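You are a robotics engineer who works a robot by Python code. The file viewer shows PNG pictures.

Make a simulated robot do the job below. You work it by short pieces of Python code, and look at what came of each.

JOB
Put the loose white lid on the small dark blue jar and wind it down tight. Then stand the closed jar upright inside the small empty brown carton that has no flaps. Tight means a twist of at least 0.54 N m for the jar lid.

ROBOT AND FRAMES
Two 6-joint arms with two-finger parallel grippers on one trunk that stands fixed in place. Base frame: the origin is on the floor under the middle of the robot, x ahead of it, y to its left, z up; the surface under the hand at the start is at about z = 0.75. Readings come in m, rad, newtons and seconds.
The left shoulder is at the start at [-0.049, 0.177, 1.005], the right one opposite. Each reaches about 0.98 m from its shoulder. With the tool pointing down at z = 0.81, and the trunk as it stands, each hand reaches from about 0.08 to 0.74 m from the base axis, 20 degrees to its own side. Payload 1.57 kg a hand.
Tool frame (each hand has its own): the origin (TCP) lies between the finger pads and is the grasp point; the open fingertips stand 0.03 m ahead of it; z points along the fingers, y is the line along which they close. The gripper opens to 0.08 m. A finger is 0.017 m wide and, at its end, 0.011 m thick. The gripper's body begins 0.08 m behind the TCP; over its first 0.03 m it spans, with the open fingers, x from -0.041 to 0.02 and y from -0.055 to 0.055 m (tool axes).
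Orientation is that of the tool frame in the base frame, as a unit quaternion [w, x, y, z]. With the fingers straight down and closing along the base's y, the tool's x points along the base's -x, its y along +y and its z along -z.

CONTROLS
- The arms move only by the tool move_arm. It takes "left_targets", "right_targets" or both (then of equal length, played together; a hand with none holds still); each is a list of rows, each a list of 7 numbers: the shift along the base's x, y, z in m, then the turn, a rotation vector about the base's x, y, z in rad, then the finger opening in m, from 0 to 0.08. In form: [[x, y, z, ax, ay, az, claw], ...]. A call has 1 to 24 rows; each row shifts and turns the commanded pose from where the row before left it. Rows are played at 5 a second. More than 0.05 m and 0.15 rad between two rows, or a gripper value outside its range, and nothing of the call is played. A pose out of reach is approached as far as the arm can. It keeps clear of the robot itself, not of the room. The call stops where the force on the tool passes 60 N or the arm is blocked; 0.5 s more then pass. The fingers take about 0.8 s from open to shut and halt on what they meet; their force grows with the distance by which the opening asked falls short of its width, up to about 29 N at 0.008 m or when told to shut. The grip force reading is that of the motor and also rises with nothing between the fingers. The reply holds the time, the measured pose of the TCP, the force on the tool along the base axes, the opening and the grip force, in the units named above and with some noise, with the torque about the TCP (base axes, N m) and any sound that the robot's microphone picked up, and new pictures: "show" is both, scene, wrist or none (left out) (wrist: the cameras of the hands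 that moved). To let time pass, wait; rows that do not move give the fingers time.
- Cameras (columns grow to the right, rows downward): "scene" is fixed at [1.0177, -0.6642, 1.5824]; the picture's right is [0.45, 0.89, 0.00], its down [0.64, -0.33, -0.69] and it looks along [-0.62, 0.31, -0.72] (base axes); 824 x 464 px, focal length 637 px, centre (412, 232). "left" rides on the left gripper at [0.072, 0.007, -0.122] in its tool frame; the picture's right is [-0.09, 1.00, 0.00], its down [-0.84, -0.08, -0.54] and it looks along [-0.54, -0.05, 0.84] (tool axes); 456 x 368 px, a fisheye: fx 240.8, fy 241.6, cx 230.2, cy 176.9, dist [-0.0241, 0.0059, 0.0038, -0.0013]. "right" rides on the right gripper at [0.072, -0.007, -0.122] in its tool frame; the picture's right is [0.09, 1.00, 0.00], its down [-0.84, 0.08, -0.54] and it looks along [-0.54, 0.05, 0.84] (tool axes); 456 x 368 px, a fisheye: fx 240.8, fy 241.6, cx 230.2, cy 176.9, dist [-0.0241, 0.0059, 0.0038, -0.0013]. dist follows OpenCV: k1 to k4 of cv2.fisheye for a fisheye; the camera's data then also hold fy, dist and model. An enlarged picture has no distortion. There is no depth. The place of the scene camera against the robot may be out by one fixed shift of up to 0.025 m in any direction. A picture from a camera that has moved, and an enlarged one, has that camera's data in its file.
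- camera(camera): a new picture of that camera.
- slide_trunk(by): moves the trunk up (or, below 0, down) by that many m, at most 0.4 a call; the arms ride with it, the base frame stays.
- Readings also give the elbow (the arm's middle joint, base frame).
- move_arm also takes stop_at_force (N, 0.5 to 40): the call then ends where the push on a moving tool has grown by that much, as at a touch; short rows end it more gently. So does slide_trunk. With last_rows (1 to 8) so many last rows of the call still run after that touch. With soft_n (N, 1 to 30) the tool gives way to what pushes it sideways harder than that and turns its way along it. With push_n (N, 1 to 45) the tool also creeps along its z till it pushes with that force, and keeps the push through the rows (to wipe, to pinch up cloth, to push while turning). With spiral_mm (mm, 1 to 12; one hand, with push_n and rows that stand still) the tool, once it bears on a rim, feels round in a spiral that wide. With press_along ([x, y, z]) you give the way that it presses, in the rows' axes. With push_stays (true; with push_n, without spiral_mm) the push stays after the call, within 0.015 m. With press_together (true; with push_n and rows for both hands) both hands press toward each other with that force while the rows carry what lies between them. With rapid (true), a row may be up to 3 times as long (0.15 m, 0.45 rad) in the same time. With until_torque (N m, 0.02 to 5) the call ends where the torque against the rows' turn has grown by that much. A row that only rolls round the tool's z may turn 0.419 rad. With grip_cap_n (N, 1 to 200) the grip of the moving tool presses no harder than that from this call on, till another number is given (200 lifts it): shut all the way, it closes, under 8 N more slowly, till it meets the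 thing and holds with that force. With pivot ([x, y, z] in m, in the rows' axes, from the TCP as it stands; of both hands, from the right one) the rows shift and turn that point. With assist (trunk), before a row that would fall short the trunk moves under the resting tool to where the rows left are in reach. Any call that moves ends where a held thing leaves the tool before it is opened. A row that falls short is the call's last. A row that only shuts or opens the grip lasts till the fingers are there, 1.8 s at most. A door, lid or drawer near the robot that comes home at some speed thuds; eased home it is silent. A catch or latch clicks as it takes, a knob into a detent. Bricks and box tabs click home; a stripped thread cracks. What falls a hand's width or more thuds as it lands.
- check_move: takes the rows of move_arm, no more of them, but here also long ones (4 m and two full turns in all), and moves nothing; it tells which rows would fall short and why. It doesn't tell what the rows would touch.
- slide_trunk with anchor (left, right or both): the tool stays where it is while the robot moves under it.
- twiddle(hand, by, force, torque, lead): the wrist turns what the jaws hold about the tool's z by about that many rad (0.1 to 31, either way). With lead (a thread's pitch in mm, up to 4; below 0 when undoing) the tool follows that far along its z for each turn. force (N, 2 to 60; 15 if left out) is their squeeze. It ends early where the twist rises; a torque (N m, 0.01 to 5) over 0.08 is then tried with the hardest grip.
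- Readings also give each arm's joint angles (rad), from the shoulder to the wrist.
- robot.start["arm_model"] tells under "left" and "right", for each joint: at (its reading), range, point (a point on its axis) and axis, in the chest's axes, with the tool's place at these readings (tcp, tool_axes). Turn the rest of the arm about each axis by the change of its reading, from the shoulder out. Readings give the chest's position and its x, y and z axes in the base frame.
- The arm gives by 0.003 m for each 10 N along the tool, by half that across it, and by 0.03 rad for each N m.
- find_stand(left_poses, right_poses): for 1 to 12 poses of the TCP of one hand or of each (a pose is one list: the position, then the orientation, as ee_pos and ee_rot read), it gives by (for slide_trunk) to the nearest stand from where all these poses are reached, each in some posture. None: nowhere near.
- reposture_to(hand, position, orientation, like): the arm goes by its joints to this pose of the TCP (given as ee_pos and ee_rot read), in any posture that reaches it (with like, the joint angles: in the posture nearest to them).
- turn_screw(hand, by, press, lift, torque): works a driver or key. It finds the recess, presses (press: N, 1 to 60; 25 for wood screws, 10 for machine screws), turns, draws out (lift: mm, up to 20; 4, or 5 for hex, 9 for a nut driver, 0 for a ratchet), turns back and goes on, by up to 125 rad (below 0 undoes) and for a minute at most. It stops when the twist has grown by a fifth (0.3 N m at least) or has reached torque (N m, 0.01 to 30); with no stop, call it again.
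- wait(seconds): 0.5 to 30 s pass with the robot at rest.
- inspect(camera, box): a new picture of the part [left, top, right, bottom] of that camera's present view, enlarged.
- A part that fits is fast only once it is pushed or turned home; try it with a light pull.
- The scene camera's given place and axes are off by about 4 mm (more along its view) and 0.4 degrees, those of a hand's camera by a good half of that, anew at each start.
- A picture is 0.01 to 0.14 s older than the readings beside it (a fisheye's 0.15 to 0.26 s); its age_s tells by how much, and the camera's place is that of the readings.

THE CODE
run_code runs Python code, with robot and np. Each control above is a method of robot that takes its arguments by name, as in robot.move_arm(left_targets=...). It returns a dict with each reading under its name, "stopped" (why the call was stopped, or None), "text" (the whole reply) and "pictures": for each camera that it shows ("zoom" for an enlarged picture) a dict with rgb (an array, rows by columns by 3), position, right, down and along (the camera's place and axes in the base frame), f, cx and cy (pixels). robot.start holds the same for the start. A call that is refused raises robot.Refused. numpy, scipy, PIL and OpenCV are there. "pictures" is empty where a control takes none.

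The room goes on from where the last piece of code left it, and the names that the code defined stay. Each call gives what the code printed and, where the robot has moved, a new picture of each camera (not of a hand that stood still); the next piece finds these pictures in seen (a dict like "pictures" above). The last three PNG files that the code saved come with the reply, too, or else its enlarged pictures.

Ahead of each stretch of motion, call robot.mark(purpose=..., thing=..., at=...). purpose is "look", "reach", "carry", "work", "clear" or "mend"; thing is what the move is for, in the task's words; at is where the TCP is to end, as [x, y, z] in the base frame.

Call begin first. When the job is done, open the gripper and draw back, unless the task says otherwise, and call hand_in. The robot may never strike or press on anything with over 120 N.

Request:
begin()

```text
The code runs in /workdir/runs/start0.
t: 0.0
left_ee_pos: [0.572, -0.0387, 1.1218]
left_ee_rot: [0.0, 0.0, 1.0, 0.0]
left_ft_force: [-1.4, 0.0, 0.0]
left_ft_torque: [-0.03, -0.03, -0.01]
left_gripper_width: 0.0797
left_grasp_force: 0.0
left_joint angles: [-0.363, 0.824, 0.0, 0.958, -0.047, 1.449, 0.365]
left_elbow: [0.2142, 0.0897, 1.2082]
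right_ee_pos: [0.0635, -0.5155, 1.0194]
right_ee_rot: [0.0, -0.001, 1.0, 0.0]
right_ft_force: [0.0, 0.5, 0.4]
right_ft_torque: [-0.02, 0.0, 0.0]
right_gripper_width: 0.0799
right_grasp_force: 0.1
right_joint angles: [1.335, -0.157, 0.0, 1.864, 0.127, 1.541, -1.339]
right_elbow: [-0.0161, -0.1233, 1.3453]
trunk travel left (down, up): [-0.286, 0.041]
chest position: [-0.0784, -0.0012, 1.0085]
chest axes: [[0.9914, 0.0002, -0.1307], [-0.0002, 1.0, 0.0], [0.1307, 0.0, 0.9914]]
at 0 s; pictures: scene, right, left
```

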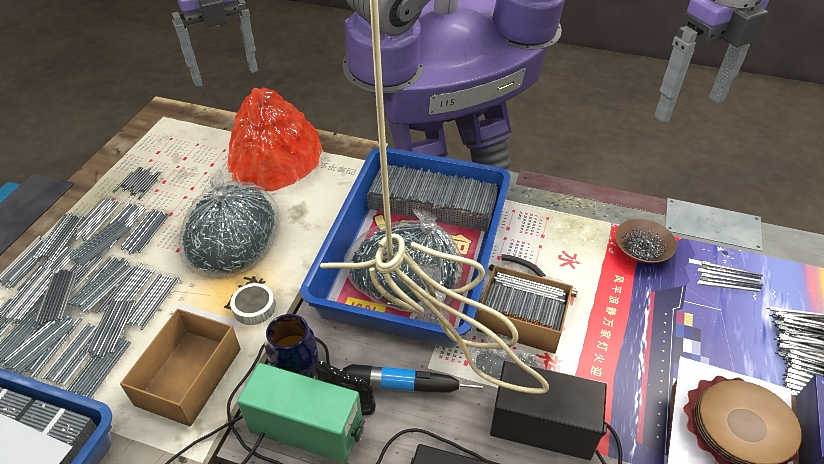

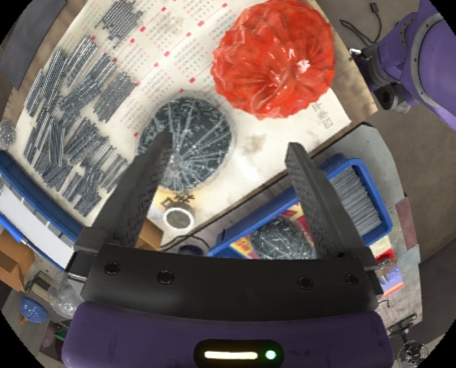

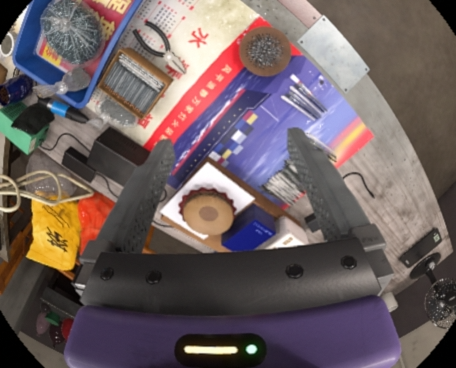

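```python
from PIL import Image
print(robot.start.keys())
print(robot.start['arm_model'])
for k,p in robot.start['pictures'].items():
    print(k,{a:b for a,b in p.items() if a!='rgb'})
z1=robot.inspect(camera='scene',box=[200,260,360,400])
z2=robot.inspect(camera='scene',box=[100,270,400,464])
z3=robot.inspect(camera='right',box=[120,170,240,270])
print({a:b for a,b in z1['pictures']['zoom'].items() if a!='rgb'}, z1['pictures']['zoom']['rgb'].shape)
```

```text
dict_keys(['stopped', 'text', 't', 'left_ee_pos', 'left_ee_rot', 'left_ft_force', 'left_ft_torque', 'left_gripper_width', 'left_grasp_force', 'left_joint angles', 'left_elbow', 'right_ee_pos', 'right_ee_rot', 'right_ft_force', 'right_ft_torque', 'right_gripper_width', 'right_grasp_force', 'right_joint angles', 'right_elbow', 'trunk travel left (down, up)', 'chest position', 'chest axes', 'pictures', 'arm_model'])
{'left': {'at': [-0.36233, 0.82432, 0.0, 0.95784, -0.04677, 1.44827, 0.36547], 'range': [[-2.25147, 2.25147], [-0.90757, 1.46608], [0.0, 0.0], [0.48869, 2.9147], [-2.86234, 2.86234], [-2.00713, 2.00713], [-3.00197, 3.00197]], 'point': [[0.03, 0.1766, -0.1619], [0.03, 0.1766, 0.0], [0.1007, 0.1498, 0.0699], [0.2656, 0.0872, 0.2331], [0.5079, -0.0046, 0.4153], [0.6014, -0.0401, 0.4153], [0.6099, -0.0401, 0.3509]], 'axis': [[0.0, 0.0, 1.0], [0.0, 0.0, 0.0], [0.0, 0.0, 0.0], [0.0, 0.0, 0.0], [-0.9351, 0.3545, 0.0], [0.3541, 0.934, 0.0467], [-0.1308, 0.0, 0.9914]], 'slides': [False, False, False, False, False, False, False], 'tcp': [0.6301, -0.0401, 0.1972], 'tool_axes': [[-0.9914, -0.0002, -0.1308], [-0.0002, 1.0, -0.0001], [0.1308, 0.0, -0.9914]]}, 'right': {'at': [1.33605, -0.15743, 0.0, 1.86331, 0.12741, 1.54025, -1.33797], 'range': [[-2.25147, 2.25147], [-0.90757, 1.46608], [0.0, 0.0], [0.48869, 2.9147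], [-2.86234, 2.86234], [-2.00713, 2.00713], [-3.00197, 3.00197]], 'point': [[0.03, -0.1766, -0.1619], [0.03, -0.1766, 0.0], [0.0262, -0.1609, 0.1017], [0.0175, -0.1242, 0.339], [0.088, -0.4192, 0.2476], [0.1113, -0.5165, 0.2476], [0.1198, -0.5165, 0.1831]], 'axis': [[0.0, 0.0, -1.0], [0.0, 0.0, 0.0], [0.0, 0.0, 0.0], [0.0, 0.0, 0.0], [0.2326, -0.9726, 0.0], [0.9647, 0.2307, 0.1271], [0.1307, -0.0001, -0.9914]], 'slides': [False, False, False, False, False, False, False], 'tcp': [0.14, -0.5165, 0.0295], 'tool_axes': [[-0.9914, 0.0, -0.1307], [0.0, 1.0, -0.0001], [0.1307, -0.0001, -0.9914]]}}
scene {'position': array([ 1.0177, -0.6642,  1.5824]), 'right': array([0.4525, 0.8918, 0.    ]), 'down': array([ 0.6435, -0.3265, -0.6924]), 'along': array([-0.6174,  0.3133, -0.7216]), 'f': 637.4, 'cx': 412.0, 'cy': 232.0, 'age_s': 0.082}
right {'position': array([-0.0077, -0.5216,  1.1424]), 'right': array([-0.0928,  0.9957, -0.    ]), 'down': array([0.837 , 0.078 , 0.5416]), 'along': array([ 0.5393,  0.0502, -0.8406]), 'f': 240.8, 'cx': 230.2, 'cy': 176.9, 'fy': 241.6, 'dist': array([-0.0241,  0.0059,  0.0038, -0.0013]), 'model': 'fisheye', 'age_s': 0.212}
left {'position': array([ 0.4987, -0.0336,  1.2434]), 'right': array([ 0.0921,  0.9958, -0.0011]), 'down': array([ 0.837 , -0.0769,  0.5418]), 'along': array([ 0.5394, -0.0508, -0.8405]), 'f': 240.8, 'cx': 230.2, 'cy': 176.9, 'fy': 241.6, 'dist': array([-0.0241,  0.0059,  0.0038, -0.0013]), 'model': 'fisheye', 'age_s': 0.228}
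{'position': array([ 1.0177, -0.6642,  1.5824]), 'right': array([0.4525, 0.8918, 0.    ]), 'down': array([ 0.6435, -0.3265, -0.6924]), 'along': array([-0.6174,  0.3133, -0.7216]), 'f': 2112.6, 'cx': 849.5, 'cy': -92.8, 'age_s': 0.082} (464, 824, 3)
at 0 s; pictures: 002_zoom.png, 003_zoom.png, 004_zoom.png
```

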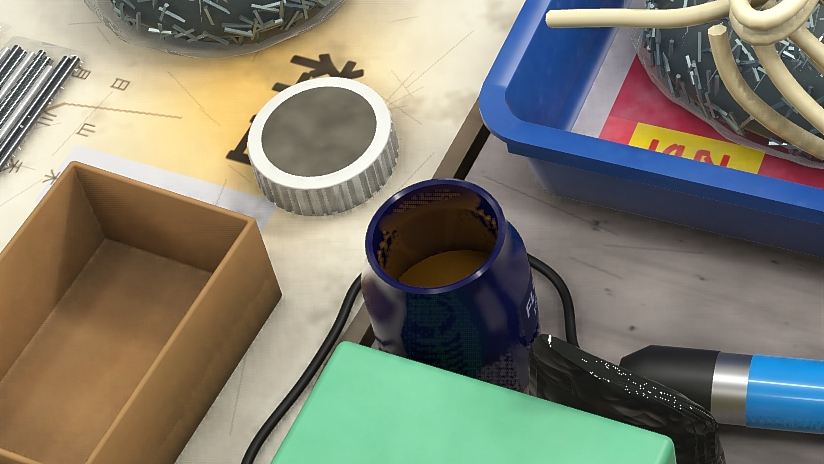

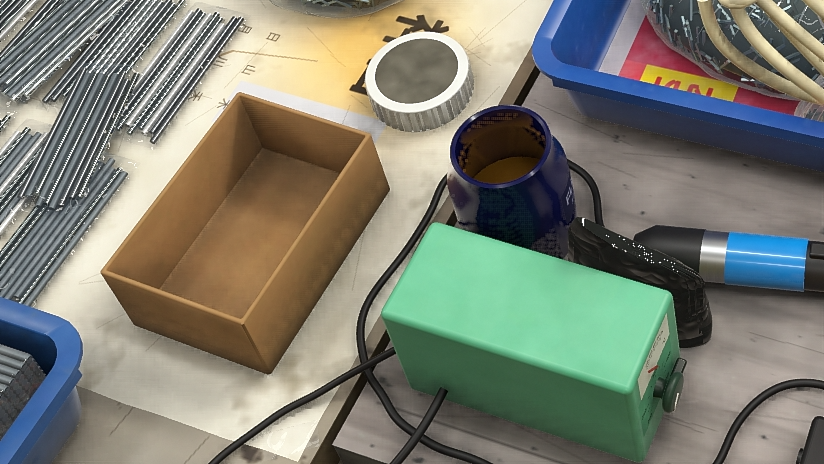

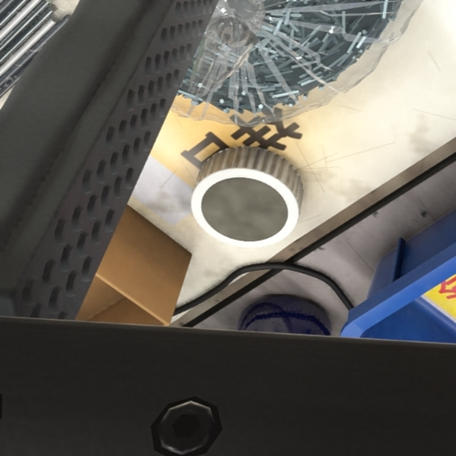

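```python
import cv2
from scipy.spatial.transform import Rotation as Rot
from scipy.optimize import least_squares
np.set_printoptions(precision=4,suppress=True)
def ray(p,u,v):
    if p.get('model')=='fisheye':
        K=np.array([[p['f'],0,p['cx']],[0,p['fy'],p['cy']],[0,0,1.]])
        x,y=cv2.fisheye.undistortPoints(np.array([[[u,v]]],float),K,np.array(p['dist'],float))[0,0]
    else:
        x=(u-p['cx'])/p['f'];y=(v-p['cy'])/p.get('fy',p['f'])
    d=x*np.array(p['right'])+y*np.array(p['down'])+np.array(p['along'])
    return np.array(p['position']),d/np.linalg.norm(d)
def proj(p,P):
    P=np.atleast_2d(np.array(P,float))-p['position']
    c=np.stack([P@p['right'],P@p['down'],P@p['along']],1)
    if p.get('model')=='fisheye':
        r=np.hypot(c[:,0],c[:,1]);th=np.arctan2(r,c[:,2]);k=p['dist']
        td=th*(1+k[0]*th**2+k[1]*th**4+k[2]*th**6+k[3]*th**8)
        return np.stack([p['cx']+p['f']*td*c[:,0]/r,p['cy']+p['fy']*td*c[:,1]/r],1)
    return np.stack([p['cx']+p['f']*c[:,0]/c[:,2],p['cy']+p.get('fy',p['f'])*c[:,1]/c[:,2]],1)
def atz(p,u,v,z):
    o,d=ray(p,u,v);return o+d*(z-o[2])/d[2]
def tri(*obs):
    A=np.zeros((3,3));b=np.zeros(3);R=[]
    for p,u,v in obs:
        o,d=ray(p,u,v);M=np.eye(3)-np.outer(d,d);A+=M;b+=M@o;R.append((o,M))
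    X=np.linalg.solve(A,b)
    return X,[round(float(np.linalg.norm(M@(X-o))),4) for o,M in R]
def zoom(cam,box):
    return robot.inspect(camera=cam,box=box)['pictures']['zoom']
P0=robot.start['pictures']
Z1=z1['pictures']['zoom'];Z2=z2['pictures']['zoom'];Z3=z3['pictures']['zoom']
print('lid',tri((Z1,320,131),(Z3,245,207)))
Z4=zoom('left',[0,10,140,150])
Z5=zoom('left',[0,120,130,250])
Z6=zoom('scene',[280,180,600,420])
```

```text
lid (array([ 0.3445, -0.6033,  0.7737]), [0.0048, 0.0048])
at 0 s; pictures: 005_zoom.png, 006_zoom.png, 007_zoom.png
```

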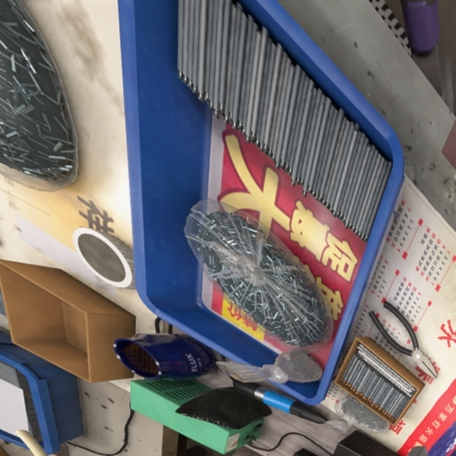

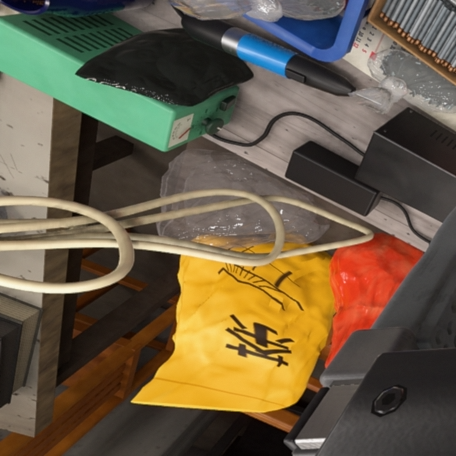

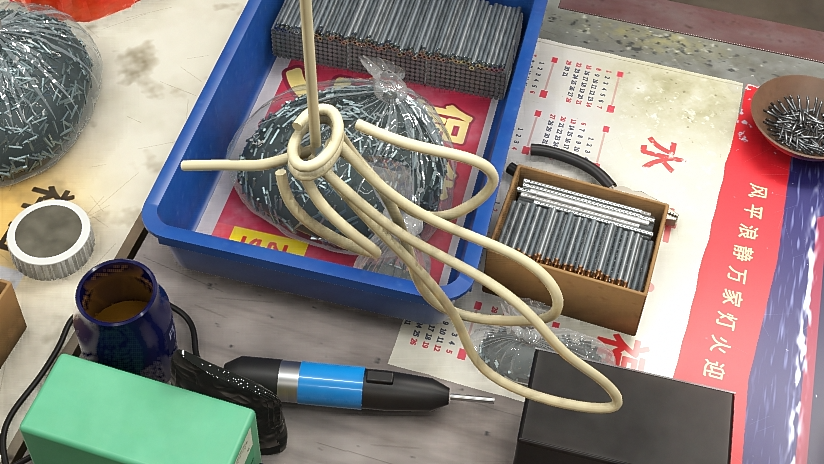

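```python
print('loop1',tri((Z6,618,402),(Z5,371,236)))
print('loop2',tri((Z6,558,305),(Z5,280,230)))
print('loop3',tri((Z6,495,178),(Z5,128,255)))
print('lid',tri((Z1,320,131),(Z3,245,207),(Z4,102,257)))
print('lid LR',tri((Z3,245,207),(Z4,102,257)))
print('lid SL',tri((Z1,320,131),(Z4,102,257)))
print('jar',tri((Z1,435,236),(Z4,136,358)))
Z7=zoom('left',[0,55,60,115])
Z8=zoom('scene',[240,300,340,390])
Z9=zoom('scene',[215,270,295,335])
```

```text
loop1 (array([ 0.7366, -0.3398,  0.8962]), [0.0005, 0.0005])
loop2 (array([ 0.6859, -0.3626,  0.9539]), [0.0038, 0.0038])
loop3 (array([ 0.6415, -0.3836,  1.035 ]), [0.0005, 0.0005])
lid (array([ 0.3438, -0.6026,  0.772 ]), [0.0055, 0.0044, 0.0023])
lid LR (array([ 0.3443, -0.5981,  0.7736]), [0.0007, 0.0007])
lid SL (array([ 0.3402, -0.6071,  0.7669]), [0.0018, 0.0018])
jar (array([ 0.4745, -0.5852,  0.837 ]), [0.0013, 0.0013])
at 0 s; pictures: 008_zoom.png, 009_zoom.png, 010_zoom.png
```

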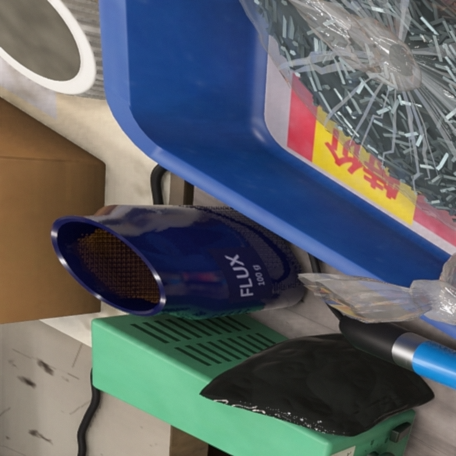

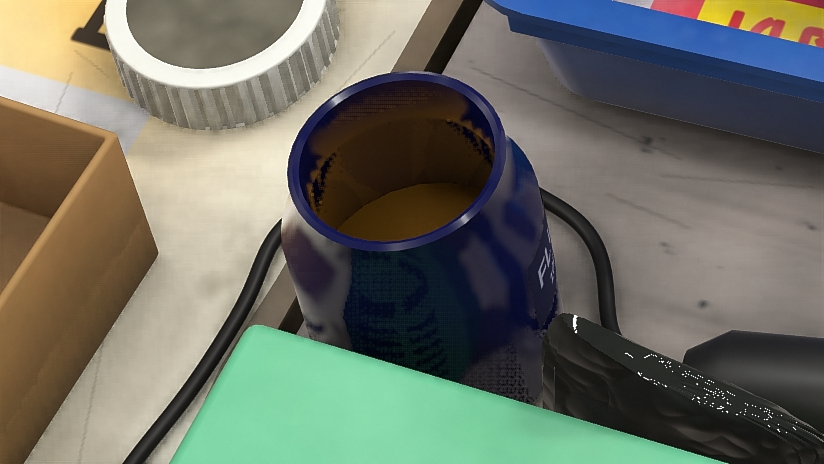

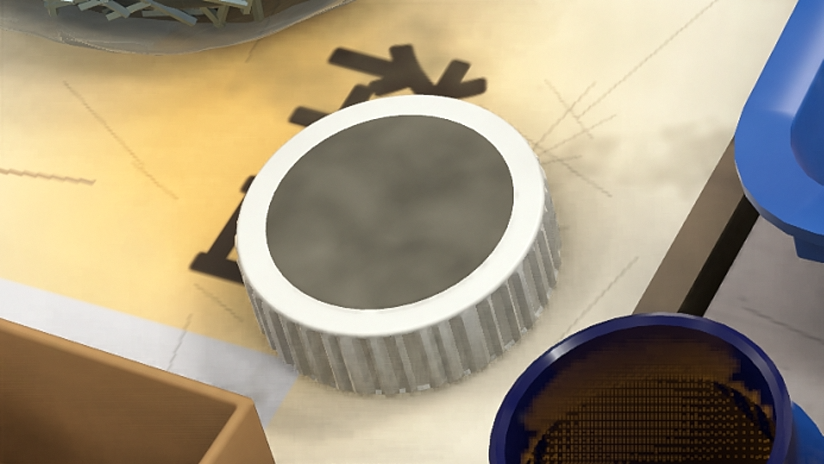

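```python
S=P0['scene']
print('carton B bottom',tri((Z2,390,187),(Z3,192,253),(Z4,135,317)),tri((Z3,192,253),(Z4,135,317)))
print('carton B top',tri((Z2,371,135),(Z4,86,315)))
print('carton C top',tri((Z2,245,322),(Z4,90,381)))
print('green top1',tri((Z2,432,222),(Z7,93,320)))
print('green top2',tri((Z2,382,315),(Z7,92,388)))
print('green top3',tri((Z2,670,291),(Z4,229,434)))
print('green top4',tri((Z2,635,392),(Z4,225,455)))
for n,uv in dict(A=(241,93),B=(371,135),C=(245,322),D=(102,272)).items(): print(n,atz(Z2,*uv,0.80))
for n,uv in dict(B=(390,187),C=(270,373),D=(134,324)).items(): print(n,atz(Z2,*uv,0.75))
def circ(pts):
    pts=np.array(pts)[:,:2];A=np.c_[2*pts,np.ones(len(pts))];s=np.linalg.lstsq(A,(pts**2).sum(1),rcond=None)[0]
    r=np.sqrt(s[2]+s[0]**2+s[1]**2);return s[:2],r,np.linalg.norm(pts-s[:2],axis=1)-r
print('lid',circ([atz(Z9,*uv,0.77) for uv in [(236,235),(415,95),(545,190),(370,337),(290,140),(500,285),(270,300),(505,122)]]))
print('jar',circ([atz(Z8,*uv,0.837) for uv in [(288,175),(410,71),(507,145),(385,251),(325,102),(475,212),(312,227),(480,93)]]))
for z in (1.1,1.15,1.2,1.25): print('knot',atz(S,390,250,z))
for z in (1.3,1.35,1.4,1.45): print('cord top',atz(S,374,0,z))
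for n,uv in dict(t1=(302,293),t2=(380,147),t3=(510,172),t4=(470,330),t5=(310,303)).items(): print(n,atz(S,*uv,0.81))
for n,uv in dict(redtop=(262,90),).items(): print(n,tri((S,*uv),(P0['right'],275,66)))
print('greybag', tri((S,222,185),(Z3,235,25)))
```

```text
carton B bottom (array([ 0.4112, -0.645 ,  0.7515]), [0.0058, 0.0046, 0.0016]) (array([ 0.4121, -0.6407,  0.7524]), [0.0006, 0.0006])
carton B top (array([ 0.4104, -0.65  ,  0.8076]), [0.0025, 0.0025])
carton C top (array([ 0.4983, -0.7489,  0.8027]), [0.0016, 0.0016])
green top1 (array([ 0.5037, -0.636 ,  0.8308]), [0.0028, 0.0028])
green top2 (array([ 0.5474, -0.6783,  0.8317]), [0.0019, 0.0019])
green top3 (array([ 0.6066, -0.5326,  0.833 ]), [0.003, 0.003])
green top4 (array([ 0.6495, -0.5729,  0.8307]), [0.0012, 0.0012])
A [ 0.3321 -0.7155  0.8   ]
B [ 0.4014 -0.6507  0.8   ]
C [ 0.4947 -0.7498  0.8   ]
D [ 0.4252 -0.8164  0.8   ]
B [ 0.4074 -0.6502  0.75  ]
C [ 0.501  -0.7497  0.75  ]
D [ 0.4325 -0.815   0.75  ]
lid (array([ 0.341, -0.608]), np.float64(0.03394272912610169), array([ 0.0004,  0.0001,  0.0001,  0.0003,  0.    ,  0.0001, -0.0007,
       -0.0003]))
jar (array([ 0.4724, -0.5851]), np.float64(0.02963328312717502), array([-0.0001, -0.0001,  0.0002,  0.0002, -0.0001, -0.0005,  0.0002,
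        0.0001]))
knot [ 0.6175 -0.4863  1.1   ]
knot [ 0.659  -0.5048  1.15  ]
knot [ 0.7005 -0.5232  1.2   ]
knot [ 0.7419 -0.5416  1.25  ]
cord top [ 0.4893 -0.4363  1.3   ]
cord top [ 0.5829 -0.4766  1.35  ]
cord top [ 0.6764 -0.517   1.4   ]
cord top [ 0.77   -0.5573  1.45  ]
t1 [ 0.3962 -0.5386  0.81  ]
t2 [ 0.1266 -0.2811  0.81  ]
t3 [ 0.3018 -0.098   0.81  ]
t4 [ 0.5725 -0.3431  0.81  ]
t5 [ 0.4199 -0.5344  0.81  ]
redtop (array([ 0.0125, -0.4696,  0.9234]), [0.0097, 0.0097])
greybag (array([ 0.1603, -0.5845,  0.8627]), [0.003, 0.003])
at 0 s; pictures: none, as the robot has not moved
```

```python
print('stub',tri((Z6,182,165),(Z4,22,435)))
print('pouch corner',tri((Z8,565,315),(Z7,201,393)))
print('tray corner',tri((Z1,480,105),(Z4,138,295),(Z3,345,325)))
def Rdown(yaw): return Rot.from_euler('z',yaw)*Rot.from_quat([0,1,0,0])
def q_wxyz(R): q=R.as_quat(); return [q[3],q[0],q[1],q[2]]
def R_of(q): return Rot.from_quat([q[1],q[2],q[3],q[0]])
r=robot.check_move(right_targets=[[0.281,-0.083,-0.08,0,0,2.2,0.08],[0,0,-0.155,0,0,0,0.08],[0,0,0.11,0,0,0,0.08],[0.13,0.015,0,0,0,0,0.08],[0,0,-0.04,0,0,0,0.08],[0,0,0,0,0,-2.9,0.08],[0,0,0,0,0,-2.9,0.08]])
print(r['text'])
Z10=zoom('left',[0,130,70,230])
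Z11=zoom('scene',[150,0,290,100])
Z12=zoom('scene',[630,0,800,135])
```

```text
stub (array([ 0.5378, -0.5369,  1.0152]), [0.0043, 0.0043])
pouch corner (array([ 0.5547, -0.5644,  0.8575]), [0.0017, 0.0017])
tray corner (array([ 0.3983, -0.5358,  0.815 ]), [0.005, 0.0012, 0.0048])
right hand would fall short: row 1, 2, 3 (row 1: joint 6 at its end (1 is at the shoulder); short by 0.006 m and 0.052 rad; another posture of the arm reaches the last pose; with assist the robot looks for a place from which the rows are in reach)
at 0 s; pictures: scene, 012_zoom.png, 013_zoom.png, 014_zoom.png
```

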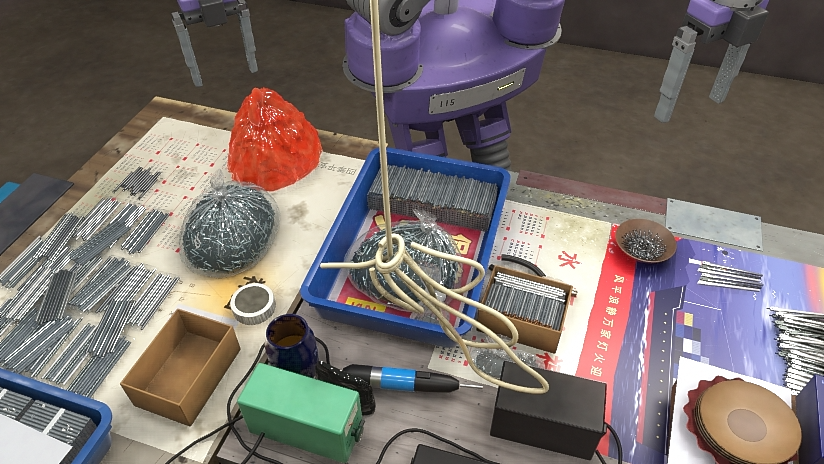

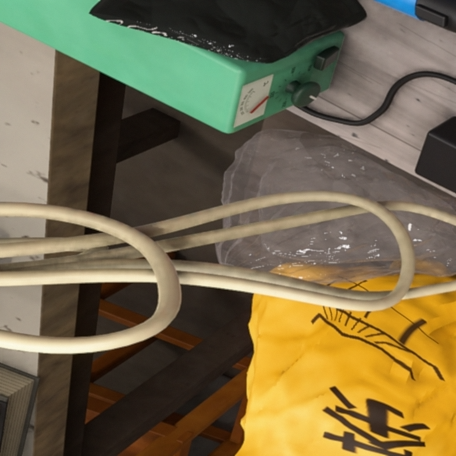

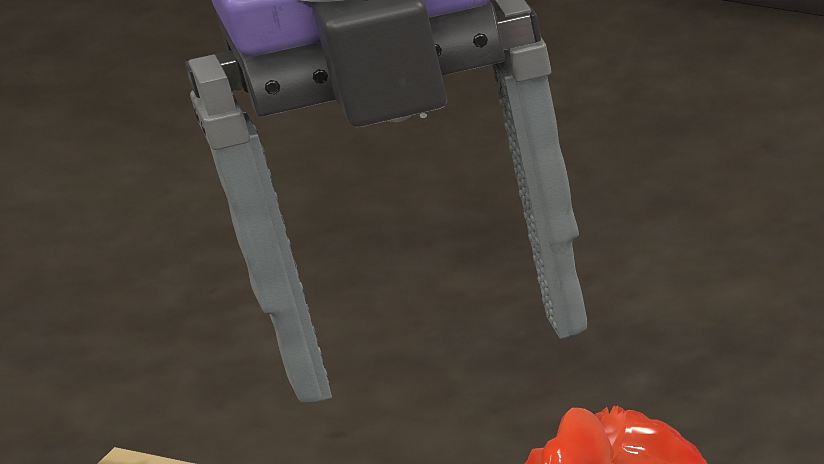

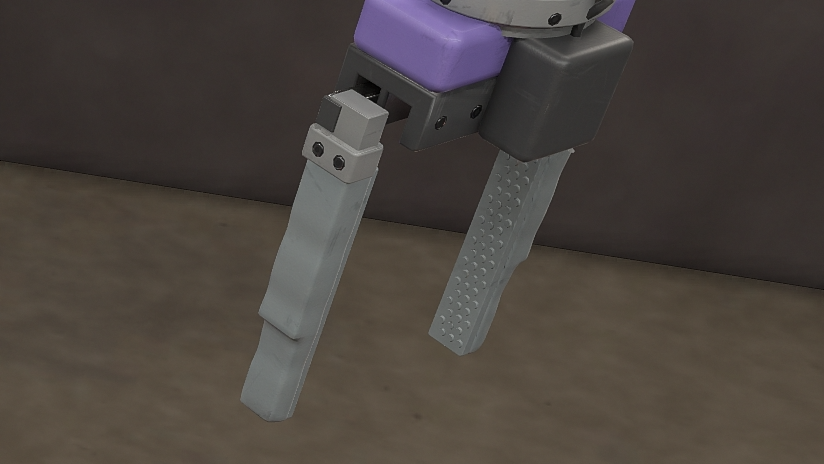

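```python
for uv in [(182,165),(282,172),(360,124)]:
    print(uv,tri((Z6,*uv),(Z4,22,435)))
o,d=ray(Z4,22,435);print(proj(P0['left'],o+d))
Z13=zoom('left',[0,60,100,260])
Z14=zoom('left',[0,90,30,200])
Z15=zoom('scene',[310,215,450,310])
for Z in (Z13,Z14): print({a:b for a,b in Z.items() if a!='rgb'})
```

```text
(182, 165) (array([ 0.5378, -0.5369,  1.0152]), [0.0043, 0.0043])
(282, 172) (array([ 0.5507, -0.4905,  1.0223]), [0.0165, 0.0165])
(360, 124) (array([ 0.5496, -0.4396,  1.0434]), [0.0202, 0.0202])
[[-33.2069 149.7668]]
{'position': array([ 0.4987, -0.0336,  1.2434]), 'right': array([ 0.0921,  0.9958, -0.0011]), 'down': array([ 0.837 , -0.0769,  0.5418]), 'along': array([ 0.5394, -0.0508, -0.8405]), 'f': 318.5, 'cx': 596.5, 'cy': 275.1, 'age_s': 0.228}
{'position': array([ 0.4987, -0.0336,  1.2434]), 'right': array([ 0.0921,  0.9958, -0.0011]), 'down': array([ 0.837 , -0.0769,  0.5418]), 'along': array([ 0.5394, -0.0508, -0.8405]), 'f': 612.5, 'cx': 1058.9, 'cy': 365.6, 'age_s': 0.228}
at 0 s; pictures: 016_zoom.png, 017_zoom.png, 018_zoom.png
```

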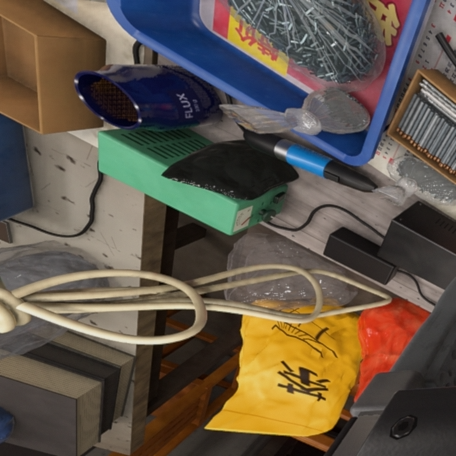

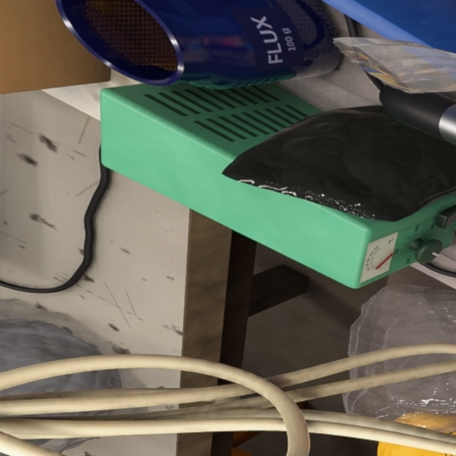

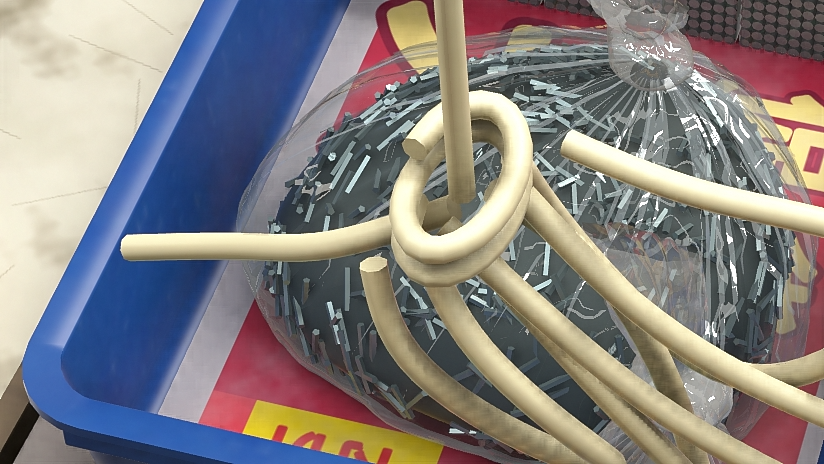

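```python
print('knot',tri((Z15,460,200),(Z13,-3,308)))
def pose(r,h): return np.array(r[h+'_ee_pos']),R_of(r[h+'_ee_rot'])
CAMT={}
for h in ('left','right'):
    p,R=pose(robot.start,h);c=P0[h]
    CAMT[h]={k:R.inv().apply(c[k]) for k in('right','down','along')};CAMT[h]['position']=R.inv().apply(c['position']-p)
print(CAMT)
def camat(h,p,R):
    c={k:v for k,v in P0[h].items() if k!='rgb'}
    for k in('right','down','along'): c[k]=R.apply(CAMT[h][k])
    c['position']=np.array(p)+R.apply(CAMT[h]['position']);return c
pts=[[0.344,-0.598,0.773],[0.476,-0.58,0.837],[0.538,-0.535,1.015],[0.42,-0.73,0.8]]
for p,y in [((0.2,-0.555,1.02),0.8),((0.25,-0.57,1.01),1.1),((0.3,-0.585,1.0),1.4),((0.33,-0.595,0.98),1.7),((0.344,-0.598,0.95),2.05),((0.344,-0.598,0.88),2.05)]:
    print(p,y,proj(camat('right',p,Rdown(y)),pts).round().tolist())
for Z,P in ((Z11,[[0.0635,-0.5155-0.0455,0.9894],[0.0635,-0.5155+0.0455,0.9894]]),(Z12,[[0.572,-0.0387-0.0455,1.0918],[0.572,-0.0387+0.0455,1.0918]])):
    print(proj(Z,P),Z['f'])
def Rside(head,pitch):
    z=np.array([np.cos(head)*np.cos(pitch),np.sin(head)*np.cos(pitch),-np.sin(pitch)])
    y=np.array([np.sin(head),-np.cos(head),0]);x=np.cross(y,z)
    return Rot.from_matrix(np.c_[x,y,z])
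Rl=Rside(np.radians(-58),np.radians(10));print(Rl.as_matrix())
pl,Rl0=pose(robot.start,'left')
dr=(Rl*Rl0.inv()).as_rotvec();print(dr,np.linalg.norm(dr))
print(robot.find_stand(left_poses=[[0.37,-0.52,0.94]+q_wxyz(Rl)],right_poses=[[0.37,-0.52,1.0]+q_wxyz(Rdown(-2))])['text'])
print(robot.check_move(left_targets=[list(np.array([0.31,-0.42,0.96])-pl)+list(dr)+[0.08],[0.06,-0.1,-0.02,0,0,0,0.08]])['text'])
```

```text
knot (array([ 0.6001, -0.477 ,  1.0657]), [0.0028, 0.0028])
{'left': {'right': array([-0.0921,  0.9958,  0.0011]), 'down': array([-0.837 , -0.0769, -0.5418]), 'along': array([-0.5394, -0.0508,  0.8405]), 'position': array([ 0.0733,  0.0051, -0.1216])}, 'right': {'right': array([0.0908, 0.9959, 0.    ]), 'down': array([-0.8372,  0.0763, -0.5416]), 'along': array([-0.5394,  0.0491,  0.8406]), 'position': array([ 0.0712, -0.006 , -0.123 ])}}
(0.2, -0.555, 1.02) 0.8 [[147.0, 122.0], [100.0, 190.0], [66.0, 297.0], [66.0, 104.0]]
(0.25, -0.57, 1.01) 1.1 [[167.0, 94.0], [92.0, 153.0], [31.0, 266.0], [84.0, 48.0]]
(0.3, -0.585, 1.0) 1.4 [[199.0, 82.0], [102.0, 119.0], [8.0, 234.0], [131.0, 4.0]]
(0.33, -0.595, 0.98) 1.7 [[220.0, 86.0], [110.0, 95.0], [-21.0, 204.0], [181.0, -19.0]]
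(0.344, -0.598, 0.95) 2.05 [[230.0, 95.0], [112.0, 65.0], [-72.0, 154.0], [237.0, -28.0]]
(0.344, -0.598, 0.88) 2.05 [[230.0, 112.0], [75.0, 78.0], [-139.0, 220.0], [239.0, -49.0]]
[[345.3488 408.1587]
 [593.3559 344.3107]] 2957.6
[[260.4515 428.6586]
 [443.2991 363.6384]] 2190.8
[[ 0.092  -0.848   0.5219]
 [-0.1473 -0.5299 -0.8352]
 [ 0.9848 -0.     -0.1736]]
[-1.4414  0.799   1.7179] 2.3805905852304665
by: 0.0
left hand would fall short: row 1, 2 (row 1: joint 6 at its end (1 is at the shoulder); short by 0.006 m and 0.035 rad; another posture of the arm reaches the last pose; with assist the robot looks for a place from which the rows are in reach)
at 0 s; pictures: scene
```

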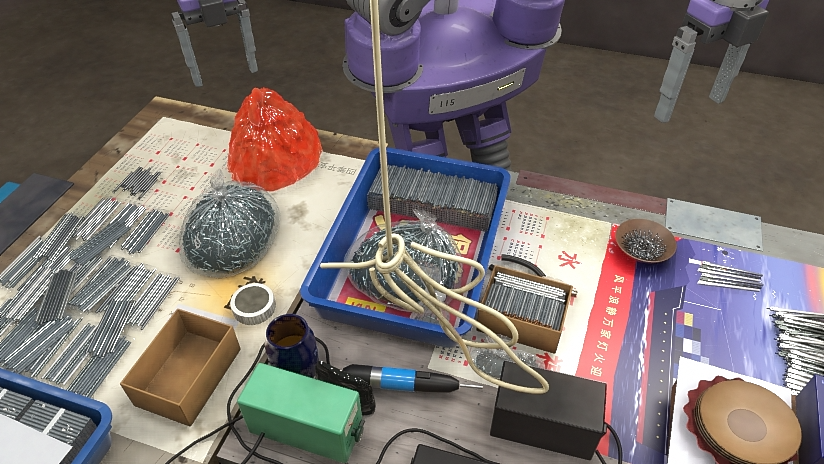

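```python
CMD={'right':[np.array([0.0635,-0.5155,1.0194]),Rdown(0)],'left':[np.array([0.572,-0.0387,1.1218]),Rdown(0)]}
def rows_from(h,poses,g):
    p,R=CMD[h];out=[]
    gs=g if hasattr(g,'__len__') else [g]*len(poses)
    for (p1,R1),gg in zip(poses,gs):
        out.append([float(x) for x in list(np.array(p1)-p)+list((R1*R.inv()).as_rotvec())+[gg]]);p,R=np.array(p1),R1
    return out
def line(p0,R0,p1,R1,step=0.03,astep=0.13,n=None,via=None):
    p0=np.array(p0,float);p1=np.array(p1,float);rv=(R1*R0.inv()).as_rotvec()
    if n is None: n=int(max(1,np.ceil(np.linalg.norm(p1-p0)/step),np.ceil(np.linalg.norm(rv)/astep)))
    out=[]
    for i in range(1,n+1):
        s=i/n
        p=p0+(p1-p0)*s if via is None else (1-s)**2*p0+2*s*(1-s)*np.array(via)+s*s*p1
        out.append((p,Rot.from_rotvec(rv*s)*R0))
    return out
def brief(r,hs=('right',)):
    print('t',r['t'],'stopped',r['stopped'])
    for h in hs:
        p,R=pose(r,h);M=R.as_matrix()
        print(h,p,'z',M[:,2],'yaw',round(float(np.arctan2(-M[1,0],-M[0,0])),3),'F',r[h+'_ft_force'],'T',r[h+'_ft_torque'],'w',r[h+'_gripper_width'],'g',r[h+'_grasp_force'],'q',r[h+'_joint angles'])
def go(h,poses,g,**kw):
    r=robot.move_arm(**{h+'_targets':rows_from(h,poses,g)},**kw)
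    CMD[h]=list(pose(r,h)) if r['stopped'] else [np.array(poses[-1][0]),poses[-1][1]]
    brief(r,(h,));return r
robot.mark(purpose='reach',thing='white lid',at=[0.344,-0.598,0.786])
r=go('right',line(*CMD['right'],[0.255,-0.572,1.0],Rdown(1.15)),0.08)
A0=robot.camera(camera='right')['pictures']['right']
def zat(cam,c,P,half):
    u,v=proj(c,P)[0];W,H=(824,464) if cam=='scene' else (456,368)
    return zoom(cam,[int(max(0,u-half)),int(max(0,v-half)),int(min(W,u+half)),int(min(H,v+half))])
A1=zat('right',A0,pts[0],40);A2=zat('right',A0,pts[1],40);A3=zat('right',A0,pts[2],60)
```

```text
t 2.3 stopped None
right [ 0.2563 -0.573   1.0008] z [-0.0028  0.0006 -1.    ] yaw 1.153 F [1.6, 0.6, -0.4] T [-0.01, -0.01, 0.0] w 0.0799 g 0.0 q [0.965, 0.223, 0.0, 1.831, 0.106, 1.499, -2.126]
at 2 s; pictures: scene, right, 024_zoom.png, 025_zoom.png, 026_zoom.png
```

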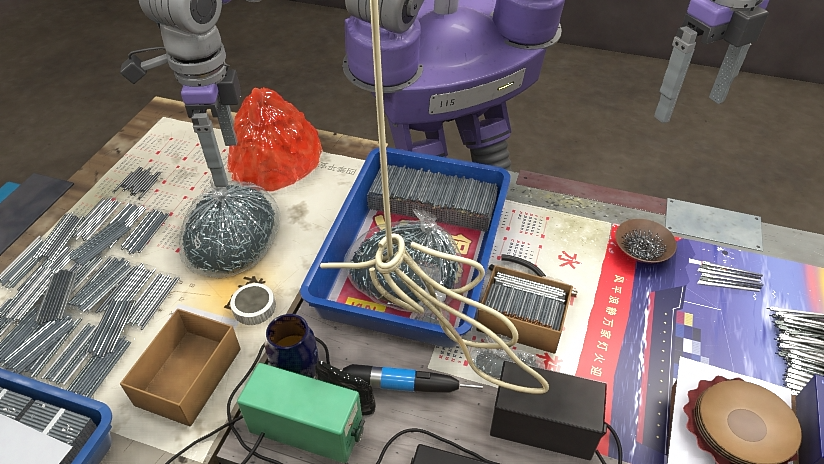

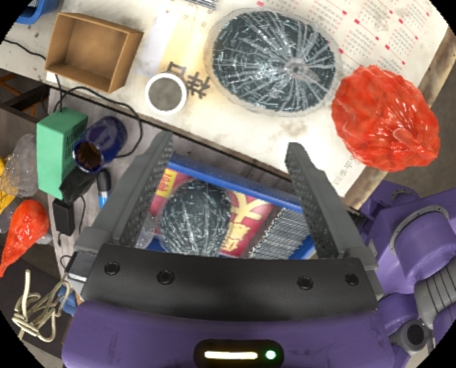

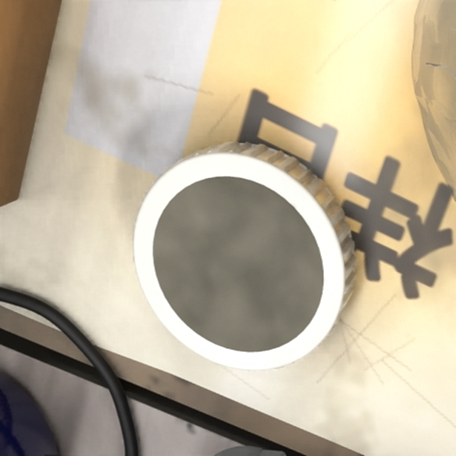

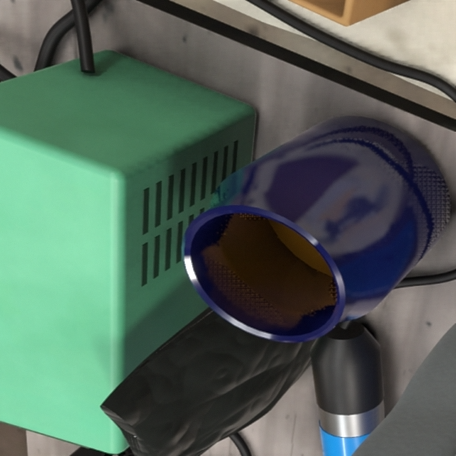

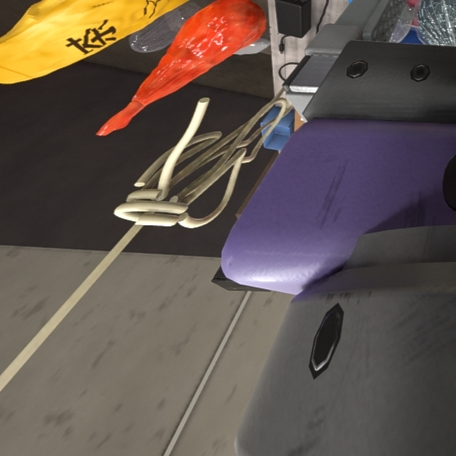

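```python
print('stub',tri((A3,205,100),(Z4,22,435)),tri((A3,205,100),(Z4,22,435),(Z15,122,247)))
print('knot',tri((A3,150,210),(Z15,460,190)))
from scipy.ndimage import map_coordinates,gaussian_filter
def edgepts(Z,c,r,dr=0.002,sign=0,n=72,angs=None,ch=None):
    img=Z['rgb'].astype(float)
    img=img.mean(2) if ch is None else img@np.array(ch,float)
    img=gaussian_filter(img,0.8);out=[]
    for a in (np.linspace(0,2*np.pi,n,endpoint=False) if angs is None else angs):
        rs=np.linspace(r-dr,r+dr,61)
        uv=proj(Z,np.c_[c[0]+rs*np.cos(a),c[1]+rs*np.sin(a),np.full(61,c[2])])
        if uv.min()<2 or uv[:,0].max()>img.shape[1]-3 or uv[:,1].max()>img.shape[0]-3: continue
        v=map_coordinates(img,[uv[:,1]-0.5,uv[:,0]-0.5],order=3);gr=np.gradient(v)
        gr=np.abs(gr) if sign==0 else gr*sign
        i=np.argmax(gr)
        if 1<i<59: out.append(uv[i])
    return np.array(out)
def fitc(views,c0,r0,fixz=None,fixr=None):
    rays=[ray(Z,*uv) for Z,E in views for uv in E];O=np.array([a for a,b in rays]);D=np.array([b for a,b in rays])
    def res(x):
        z=x[2] if fixz is None else fixz;rr=x[3] if fixr is None else fixr
        P=O+D*((z-O[:,2])/D[:,2])[:,None];return np.hypot(P[:,0]-x[0],P[:,1]-x[1])-rr
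    s=least_squares(res,list(c0)+[r0],loss='cauchy',f_scale=0.0002)
    x=s.x.copy()
    if fixz is not None:x[2]=fixz
    if fixr is not None:x[3]=fixr
    return x,round(float(np.median(np.abs(s.fun))),5)
LV=[]
for Z,uv in ((Z3,(245,207)),(A1,(238,264)),(Z4,(102,257)),(Z9,(390,211))):
    c=atz(Z,*uv,0.773);E=edgepts(Z,c,0.027,0.003,sign=1);LV.append((Z,E));print(fitc([(Z,E)],c,0.027,fixz=0.773))
print('RR',fitc(LV[:2],c,0.027),'RRL',fitc(LV[:3],c,0.027))
JA=[(184,255),(200,217),(240,205),(300,228),(337,272),(345,305),(328,334),(292,342),(240,326),(198,290)]
JS=[(288,175),(410,71),(507,145),(385,251),(325,102),(475,212),(312,227),(480,93)]
JL=[(51,232),(70,216),(110,229),(150,262),(166,298),(146,316),(105,303),(65,268)]
for z in (0.83,0.835,0.84,0.845):
    print(z,[fitc([v],[0.475,-0.58,z],0.03,fixz=z)[0] for v in ((A2,JA),(Z7,JL),(Z8,JS))])
A4=zoom('right',[35,0,155,110]);A5=zoom('scene',[110,0,260,200])
```

```text
stub (array([ 0.5393, -0.5237,  1.0161]), [0.002, 0.002]) (array([ 0.5359, -0.5313,  1.0158]), [0.0069, 0.0049, 0.0076])
knot (array([ 0.5931, -0.473 ,  1.0683]), [0.0043, 0.0043])
(array([ 0.3485, -0.5989,  0.773 ,  0.0269]), 4e-05)
(array([ 0.3502, -0.5973,  0.773 ,  0.0267]), 3e-05)
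(array([ 0.3458, -0.5994,  0.773 ,  0.0266]), 8e-05)
(array([ 0.3427, -0.6084,  0.773 ,  0.0274]), 4e-05)
RR (array([ 0.3495, -0.5991,  0.772 ,  0.027 ]), 0.00014) RRL (array([ 0.3472, -0.5986,  0.7743,  0.0268]), 0.00061)
0.83 [array([ 0.492 , -0.5683,  0.83  ,  0.0296]), array([ 0.4777, -0.5927,  0.83  ,  0.0297]), array([ 0.4675, -0.5842,  0.83  ,  0.03  ])]
0.835 [array([ 0.4877, -0.57  ,  0.835 ,  0.0287]), array([ 0.4779, -0.586 ,  0.835 ,  0.0293]), array([ 0.4711, -0.5848,  0.835 ,  0.0298])]
0.84 [array([ 0.4831, -0.5708,  0.84  ,  0.0286]), array([ 0.4782, -0.5792,  0.84  ,  0.029 ]), array([ 0.4748, -0.5853,  0.84  ,  0.0296])]
0.845 [array([ 0.4787, -0.572 ,  0.845 ,  0.0281]), array([ 0.4784, -0.5724,  0.845 ,  0.0286]), array([ 0.4785, -0.5858,  0.845 ,  0.0294])]
at 2 s; pictures: 028_zoom.png, 029_zoom.png
```

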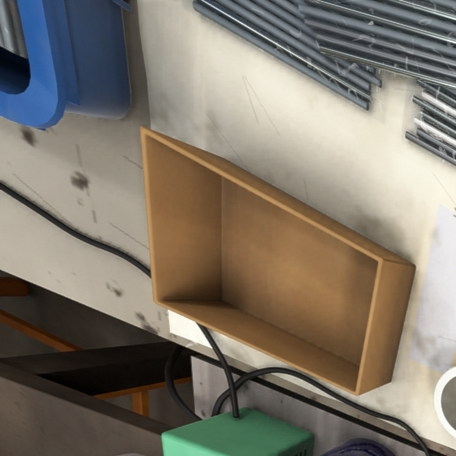

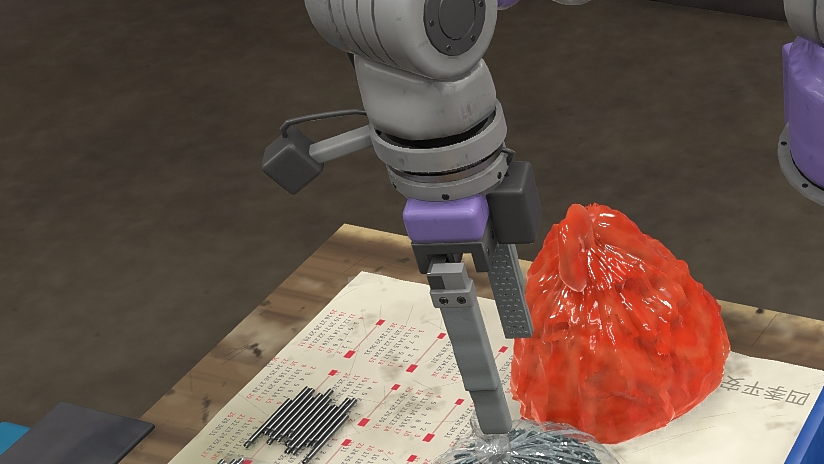

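```python
r=go('right',line(*CMD['right'],[0.349,-0.598,0.865],Rdown(2.08),via=[0.345,-0.597,0.96]),0.08)
B0=robot.camera(camera='right');brief(B0);rB=B0;B0=B0['pictures']['right']
B1=zat('right',B0,[0.349,-0.598,0.773],50);B2=zat('right',B0,[0.479,-0.573,0.844],50)
c=[0.349,-0.598,0.773];E=edgepts(B1,c,0.027,0.005,sign=1);LV.append((B1,E));print(fitc([(B1,E)],c,0.027,fixz=0.773))
```

```text
t 4.4 stopped None
right [ 0.3485 -0.5986  0.8647] z [-0.0003 -0.0045 -1.    ] yaw 2.083 F [-0.4, -0.5, 0.5] T [-0.04, 0.0, -0.05] w 0.0799 g 0.2 q [0.831, 0.595, 0.0, 2.073, 0.094, 1.48, -2.918]
Traceback (most recent call last):
  File "code10", line 3, in <module>
    B0=robot.camera(camera='right');brief(B0);rB=B0;B0=B0['pictures']['right']
                                    ~~~~~^^^^
  File "code8", line 19, in brief
    print('t',r['t'],'stopped',r['stopped'])
              ~^^^^^
KeyError: 't'
at 4 s; pictures: scene, right
```

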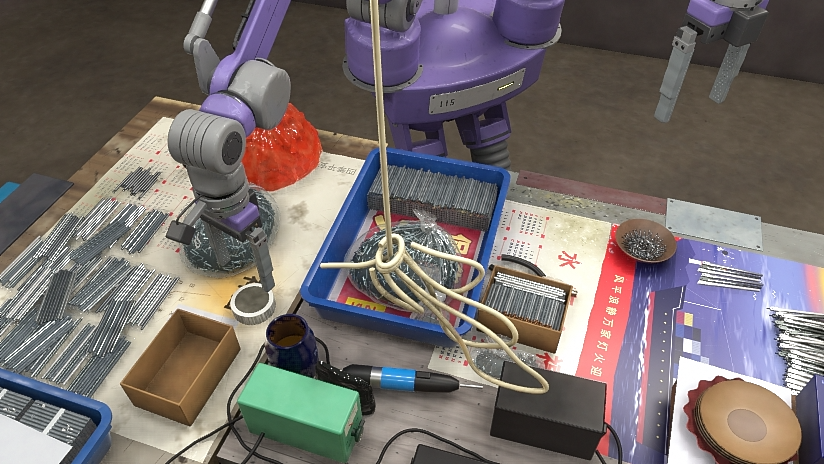

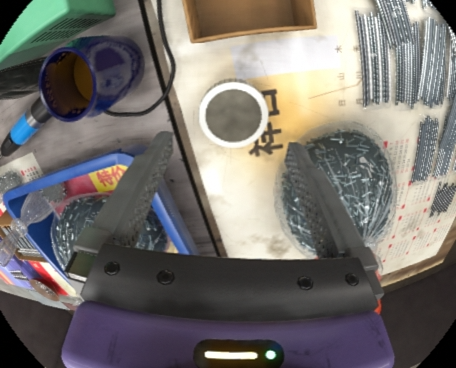

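```python
rB=r
B0=robot.camera(camera='right')['pictures']['right']
B1=zat('right',B0,[0.349,-0.598,0.773],50);B2=zat('right',B0,[0.479,-0.573,0.83],60)
B3=zoom('right',[140,90,320,270])
c=[0.349,-0.598,0.773];E=edgepts(B1,c,0.027,0.005,sign=1);LV.append((B1,E));print(fitc([(B1,E)],c,0.027,fixz=0.773))
print(B0['position'],B1['position'],camat('right',*pose(rB,'right'))['position'])
print(B0['along'],camat('right',*pose(rB,'right'))['along'])
def toolpose(c,h='right'):
    Mt=np.c_[CAMT[h]['right'],CAMT[h]['down'],CAMT[h]['along']];Mb=np.c_[c['right'],c['down'],c['along']]
    R=Rot.from_matrix(Mb@Mt.T);return c['position']-R.apply(CAMT[h]['position']),R
p,R=toolpose(B3);print(p)
print(proj(B3,p+R.apply([[sx*0.0085,sy*0.04,0.03] for sy in(-1,1) for sx in(1,-1)])))
```

```text
(array([ 0.348 , -0.6013,  0.773 ,  0.0264]), 5e-05)
[ 0.3917 -0.6575  0.9867] [ 0.3917 -0.6575  0.9867] [ 0.3886 -0.6572  0.988 ]
[-0.3092  0.4423 -0.8419] [-0.3073  0.4424 -0.8425]
[ 0.3513 -0.5989  0.8635]
[[ 93.8574 107.1684]
 [ 96.1535 158.9203]
 [361.1286 130.0783]
 [349.2773 179.4519]]
at 4 s; pictures: 034_zoom.png, 035_zoom.png, 036_zoom.png
```

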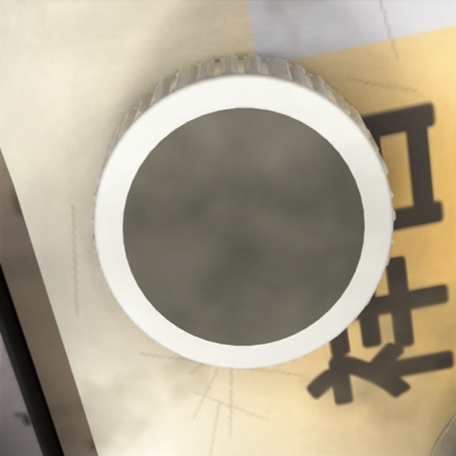

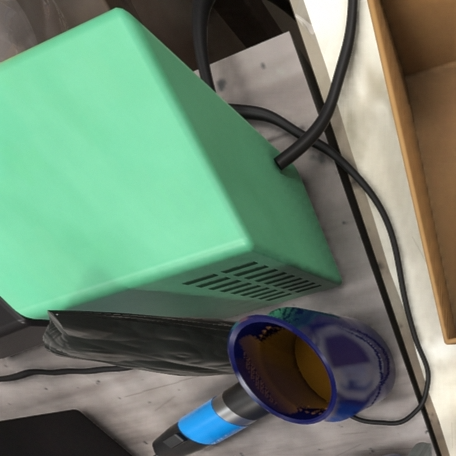

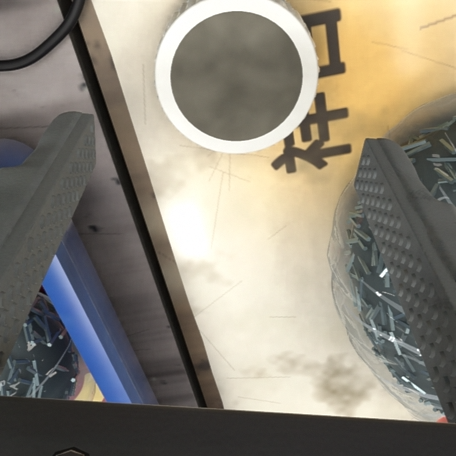

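```python
for i in range(3):
    c=robot.camera(camera='right')['pictures']['right'];print(toolpose(c)[0],c['along'])
B4=zoom('right',[35,45,105,125]);B5=zoom('right',[170,0,330,60]);B6=zoom('right',[235,80,305,165])
```

```text
[ 0.3513 -0.5989  0.8635] [-0.3092  0.4423 -0.8419]
[ 0.3513 -0.5989  0.8635] [-0.3092  0.4423 -0.8419]
[ 0.3513 -0.5989  0.8635] [-0.3092  0.4423 -0.8419]
at 4 s; pictures: 040_zoom.png, 041_zoom.png, 042_zoom.png
```

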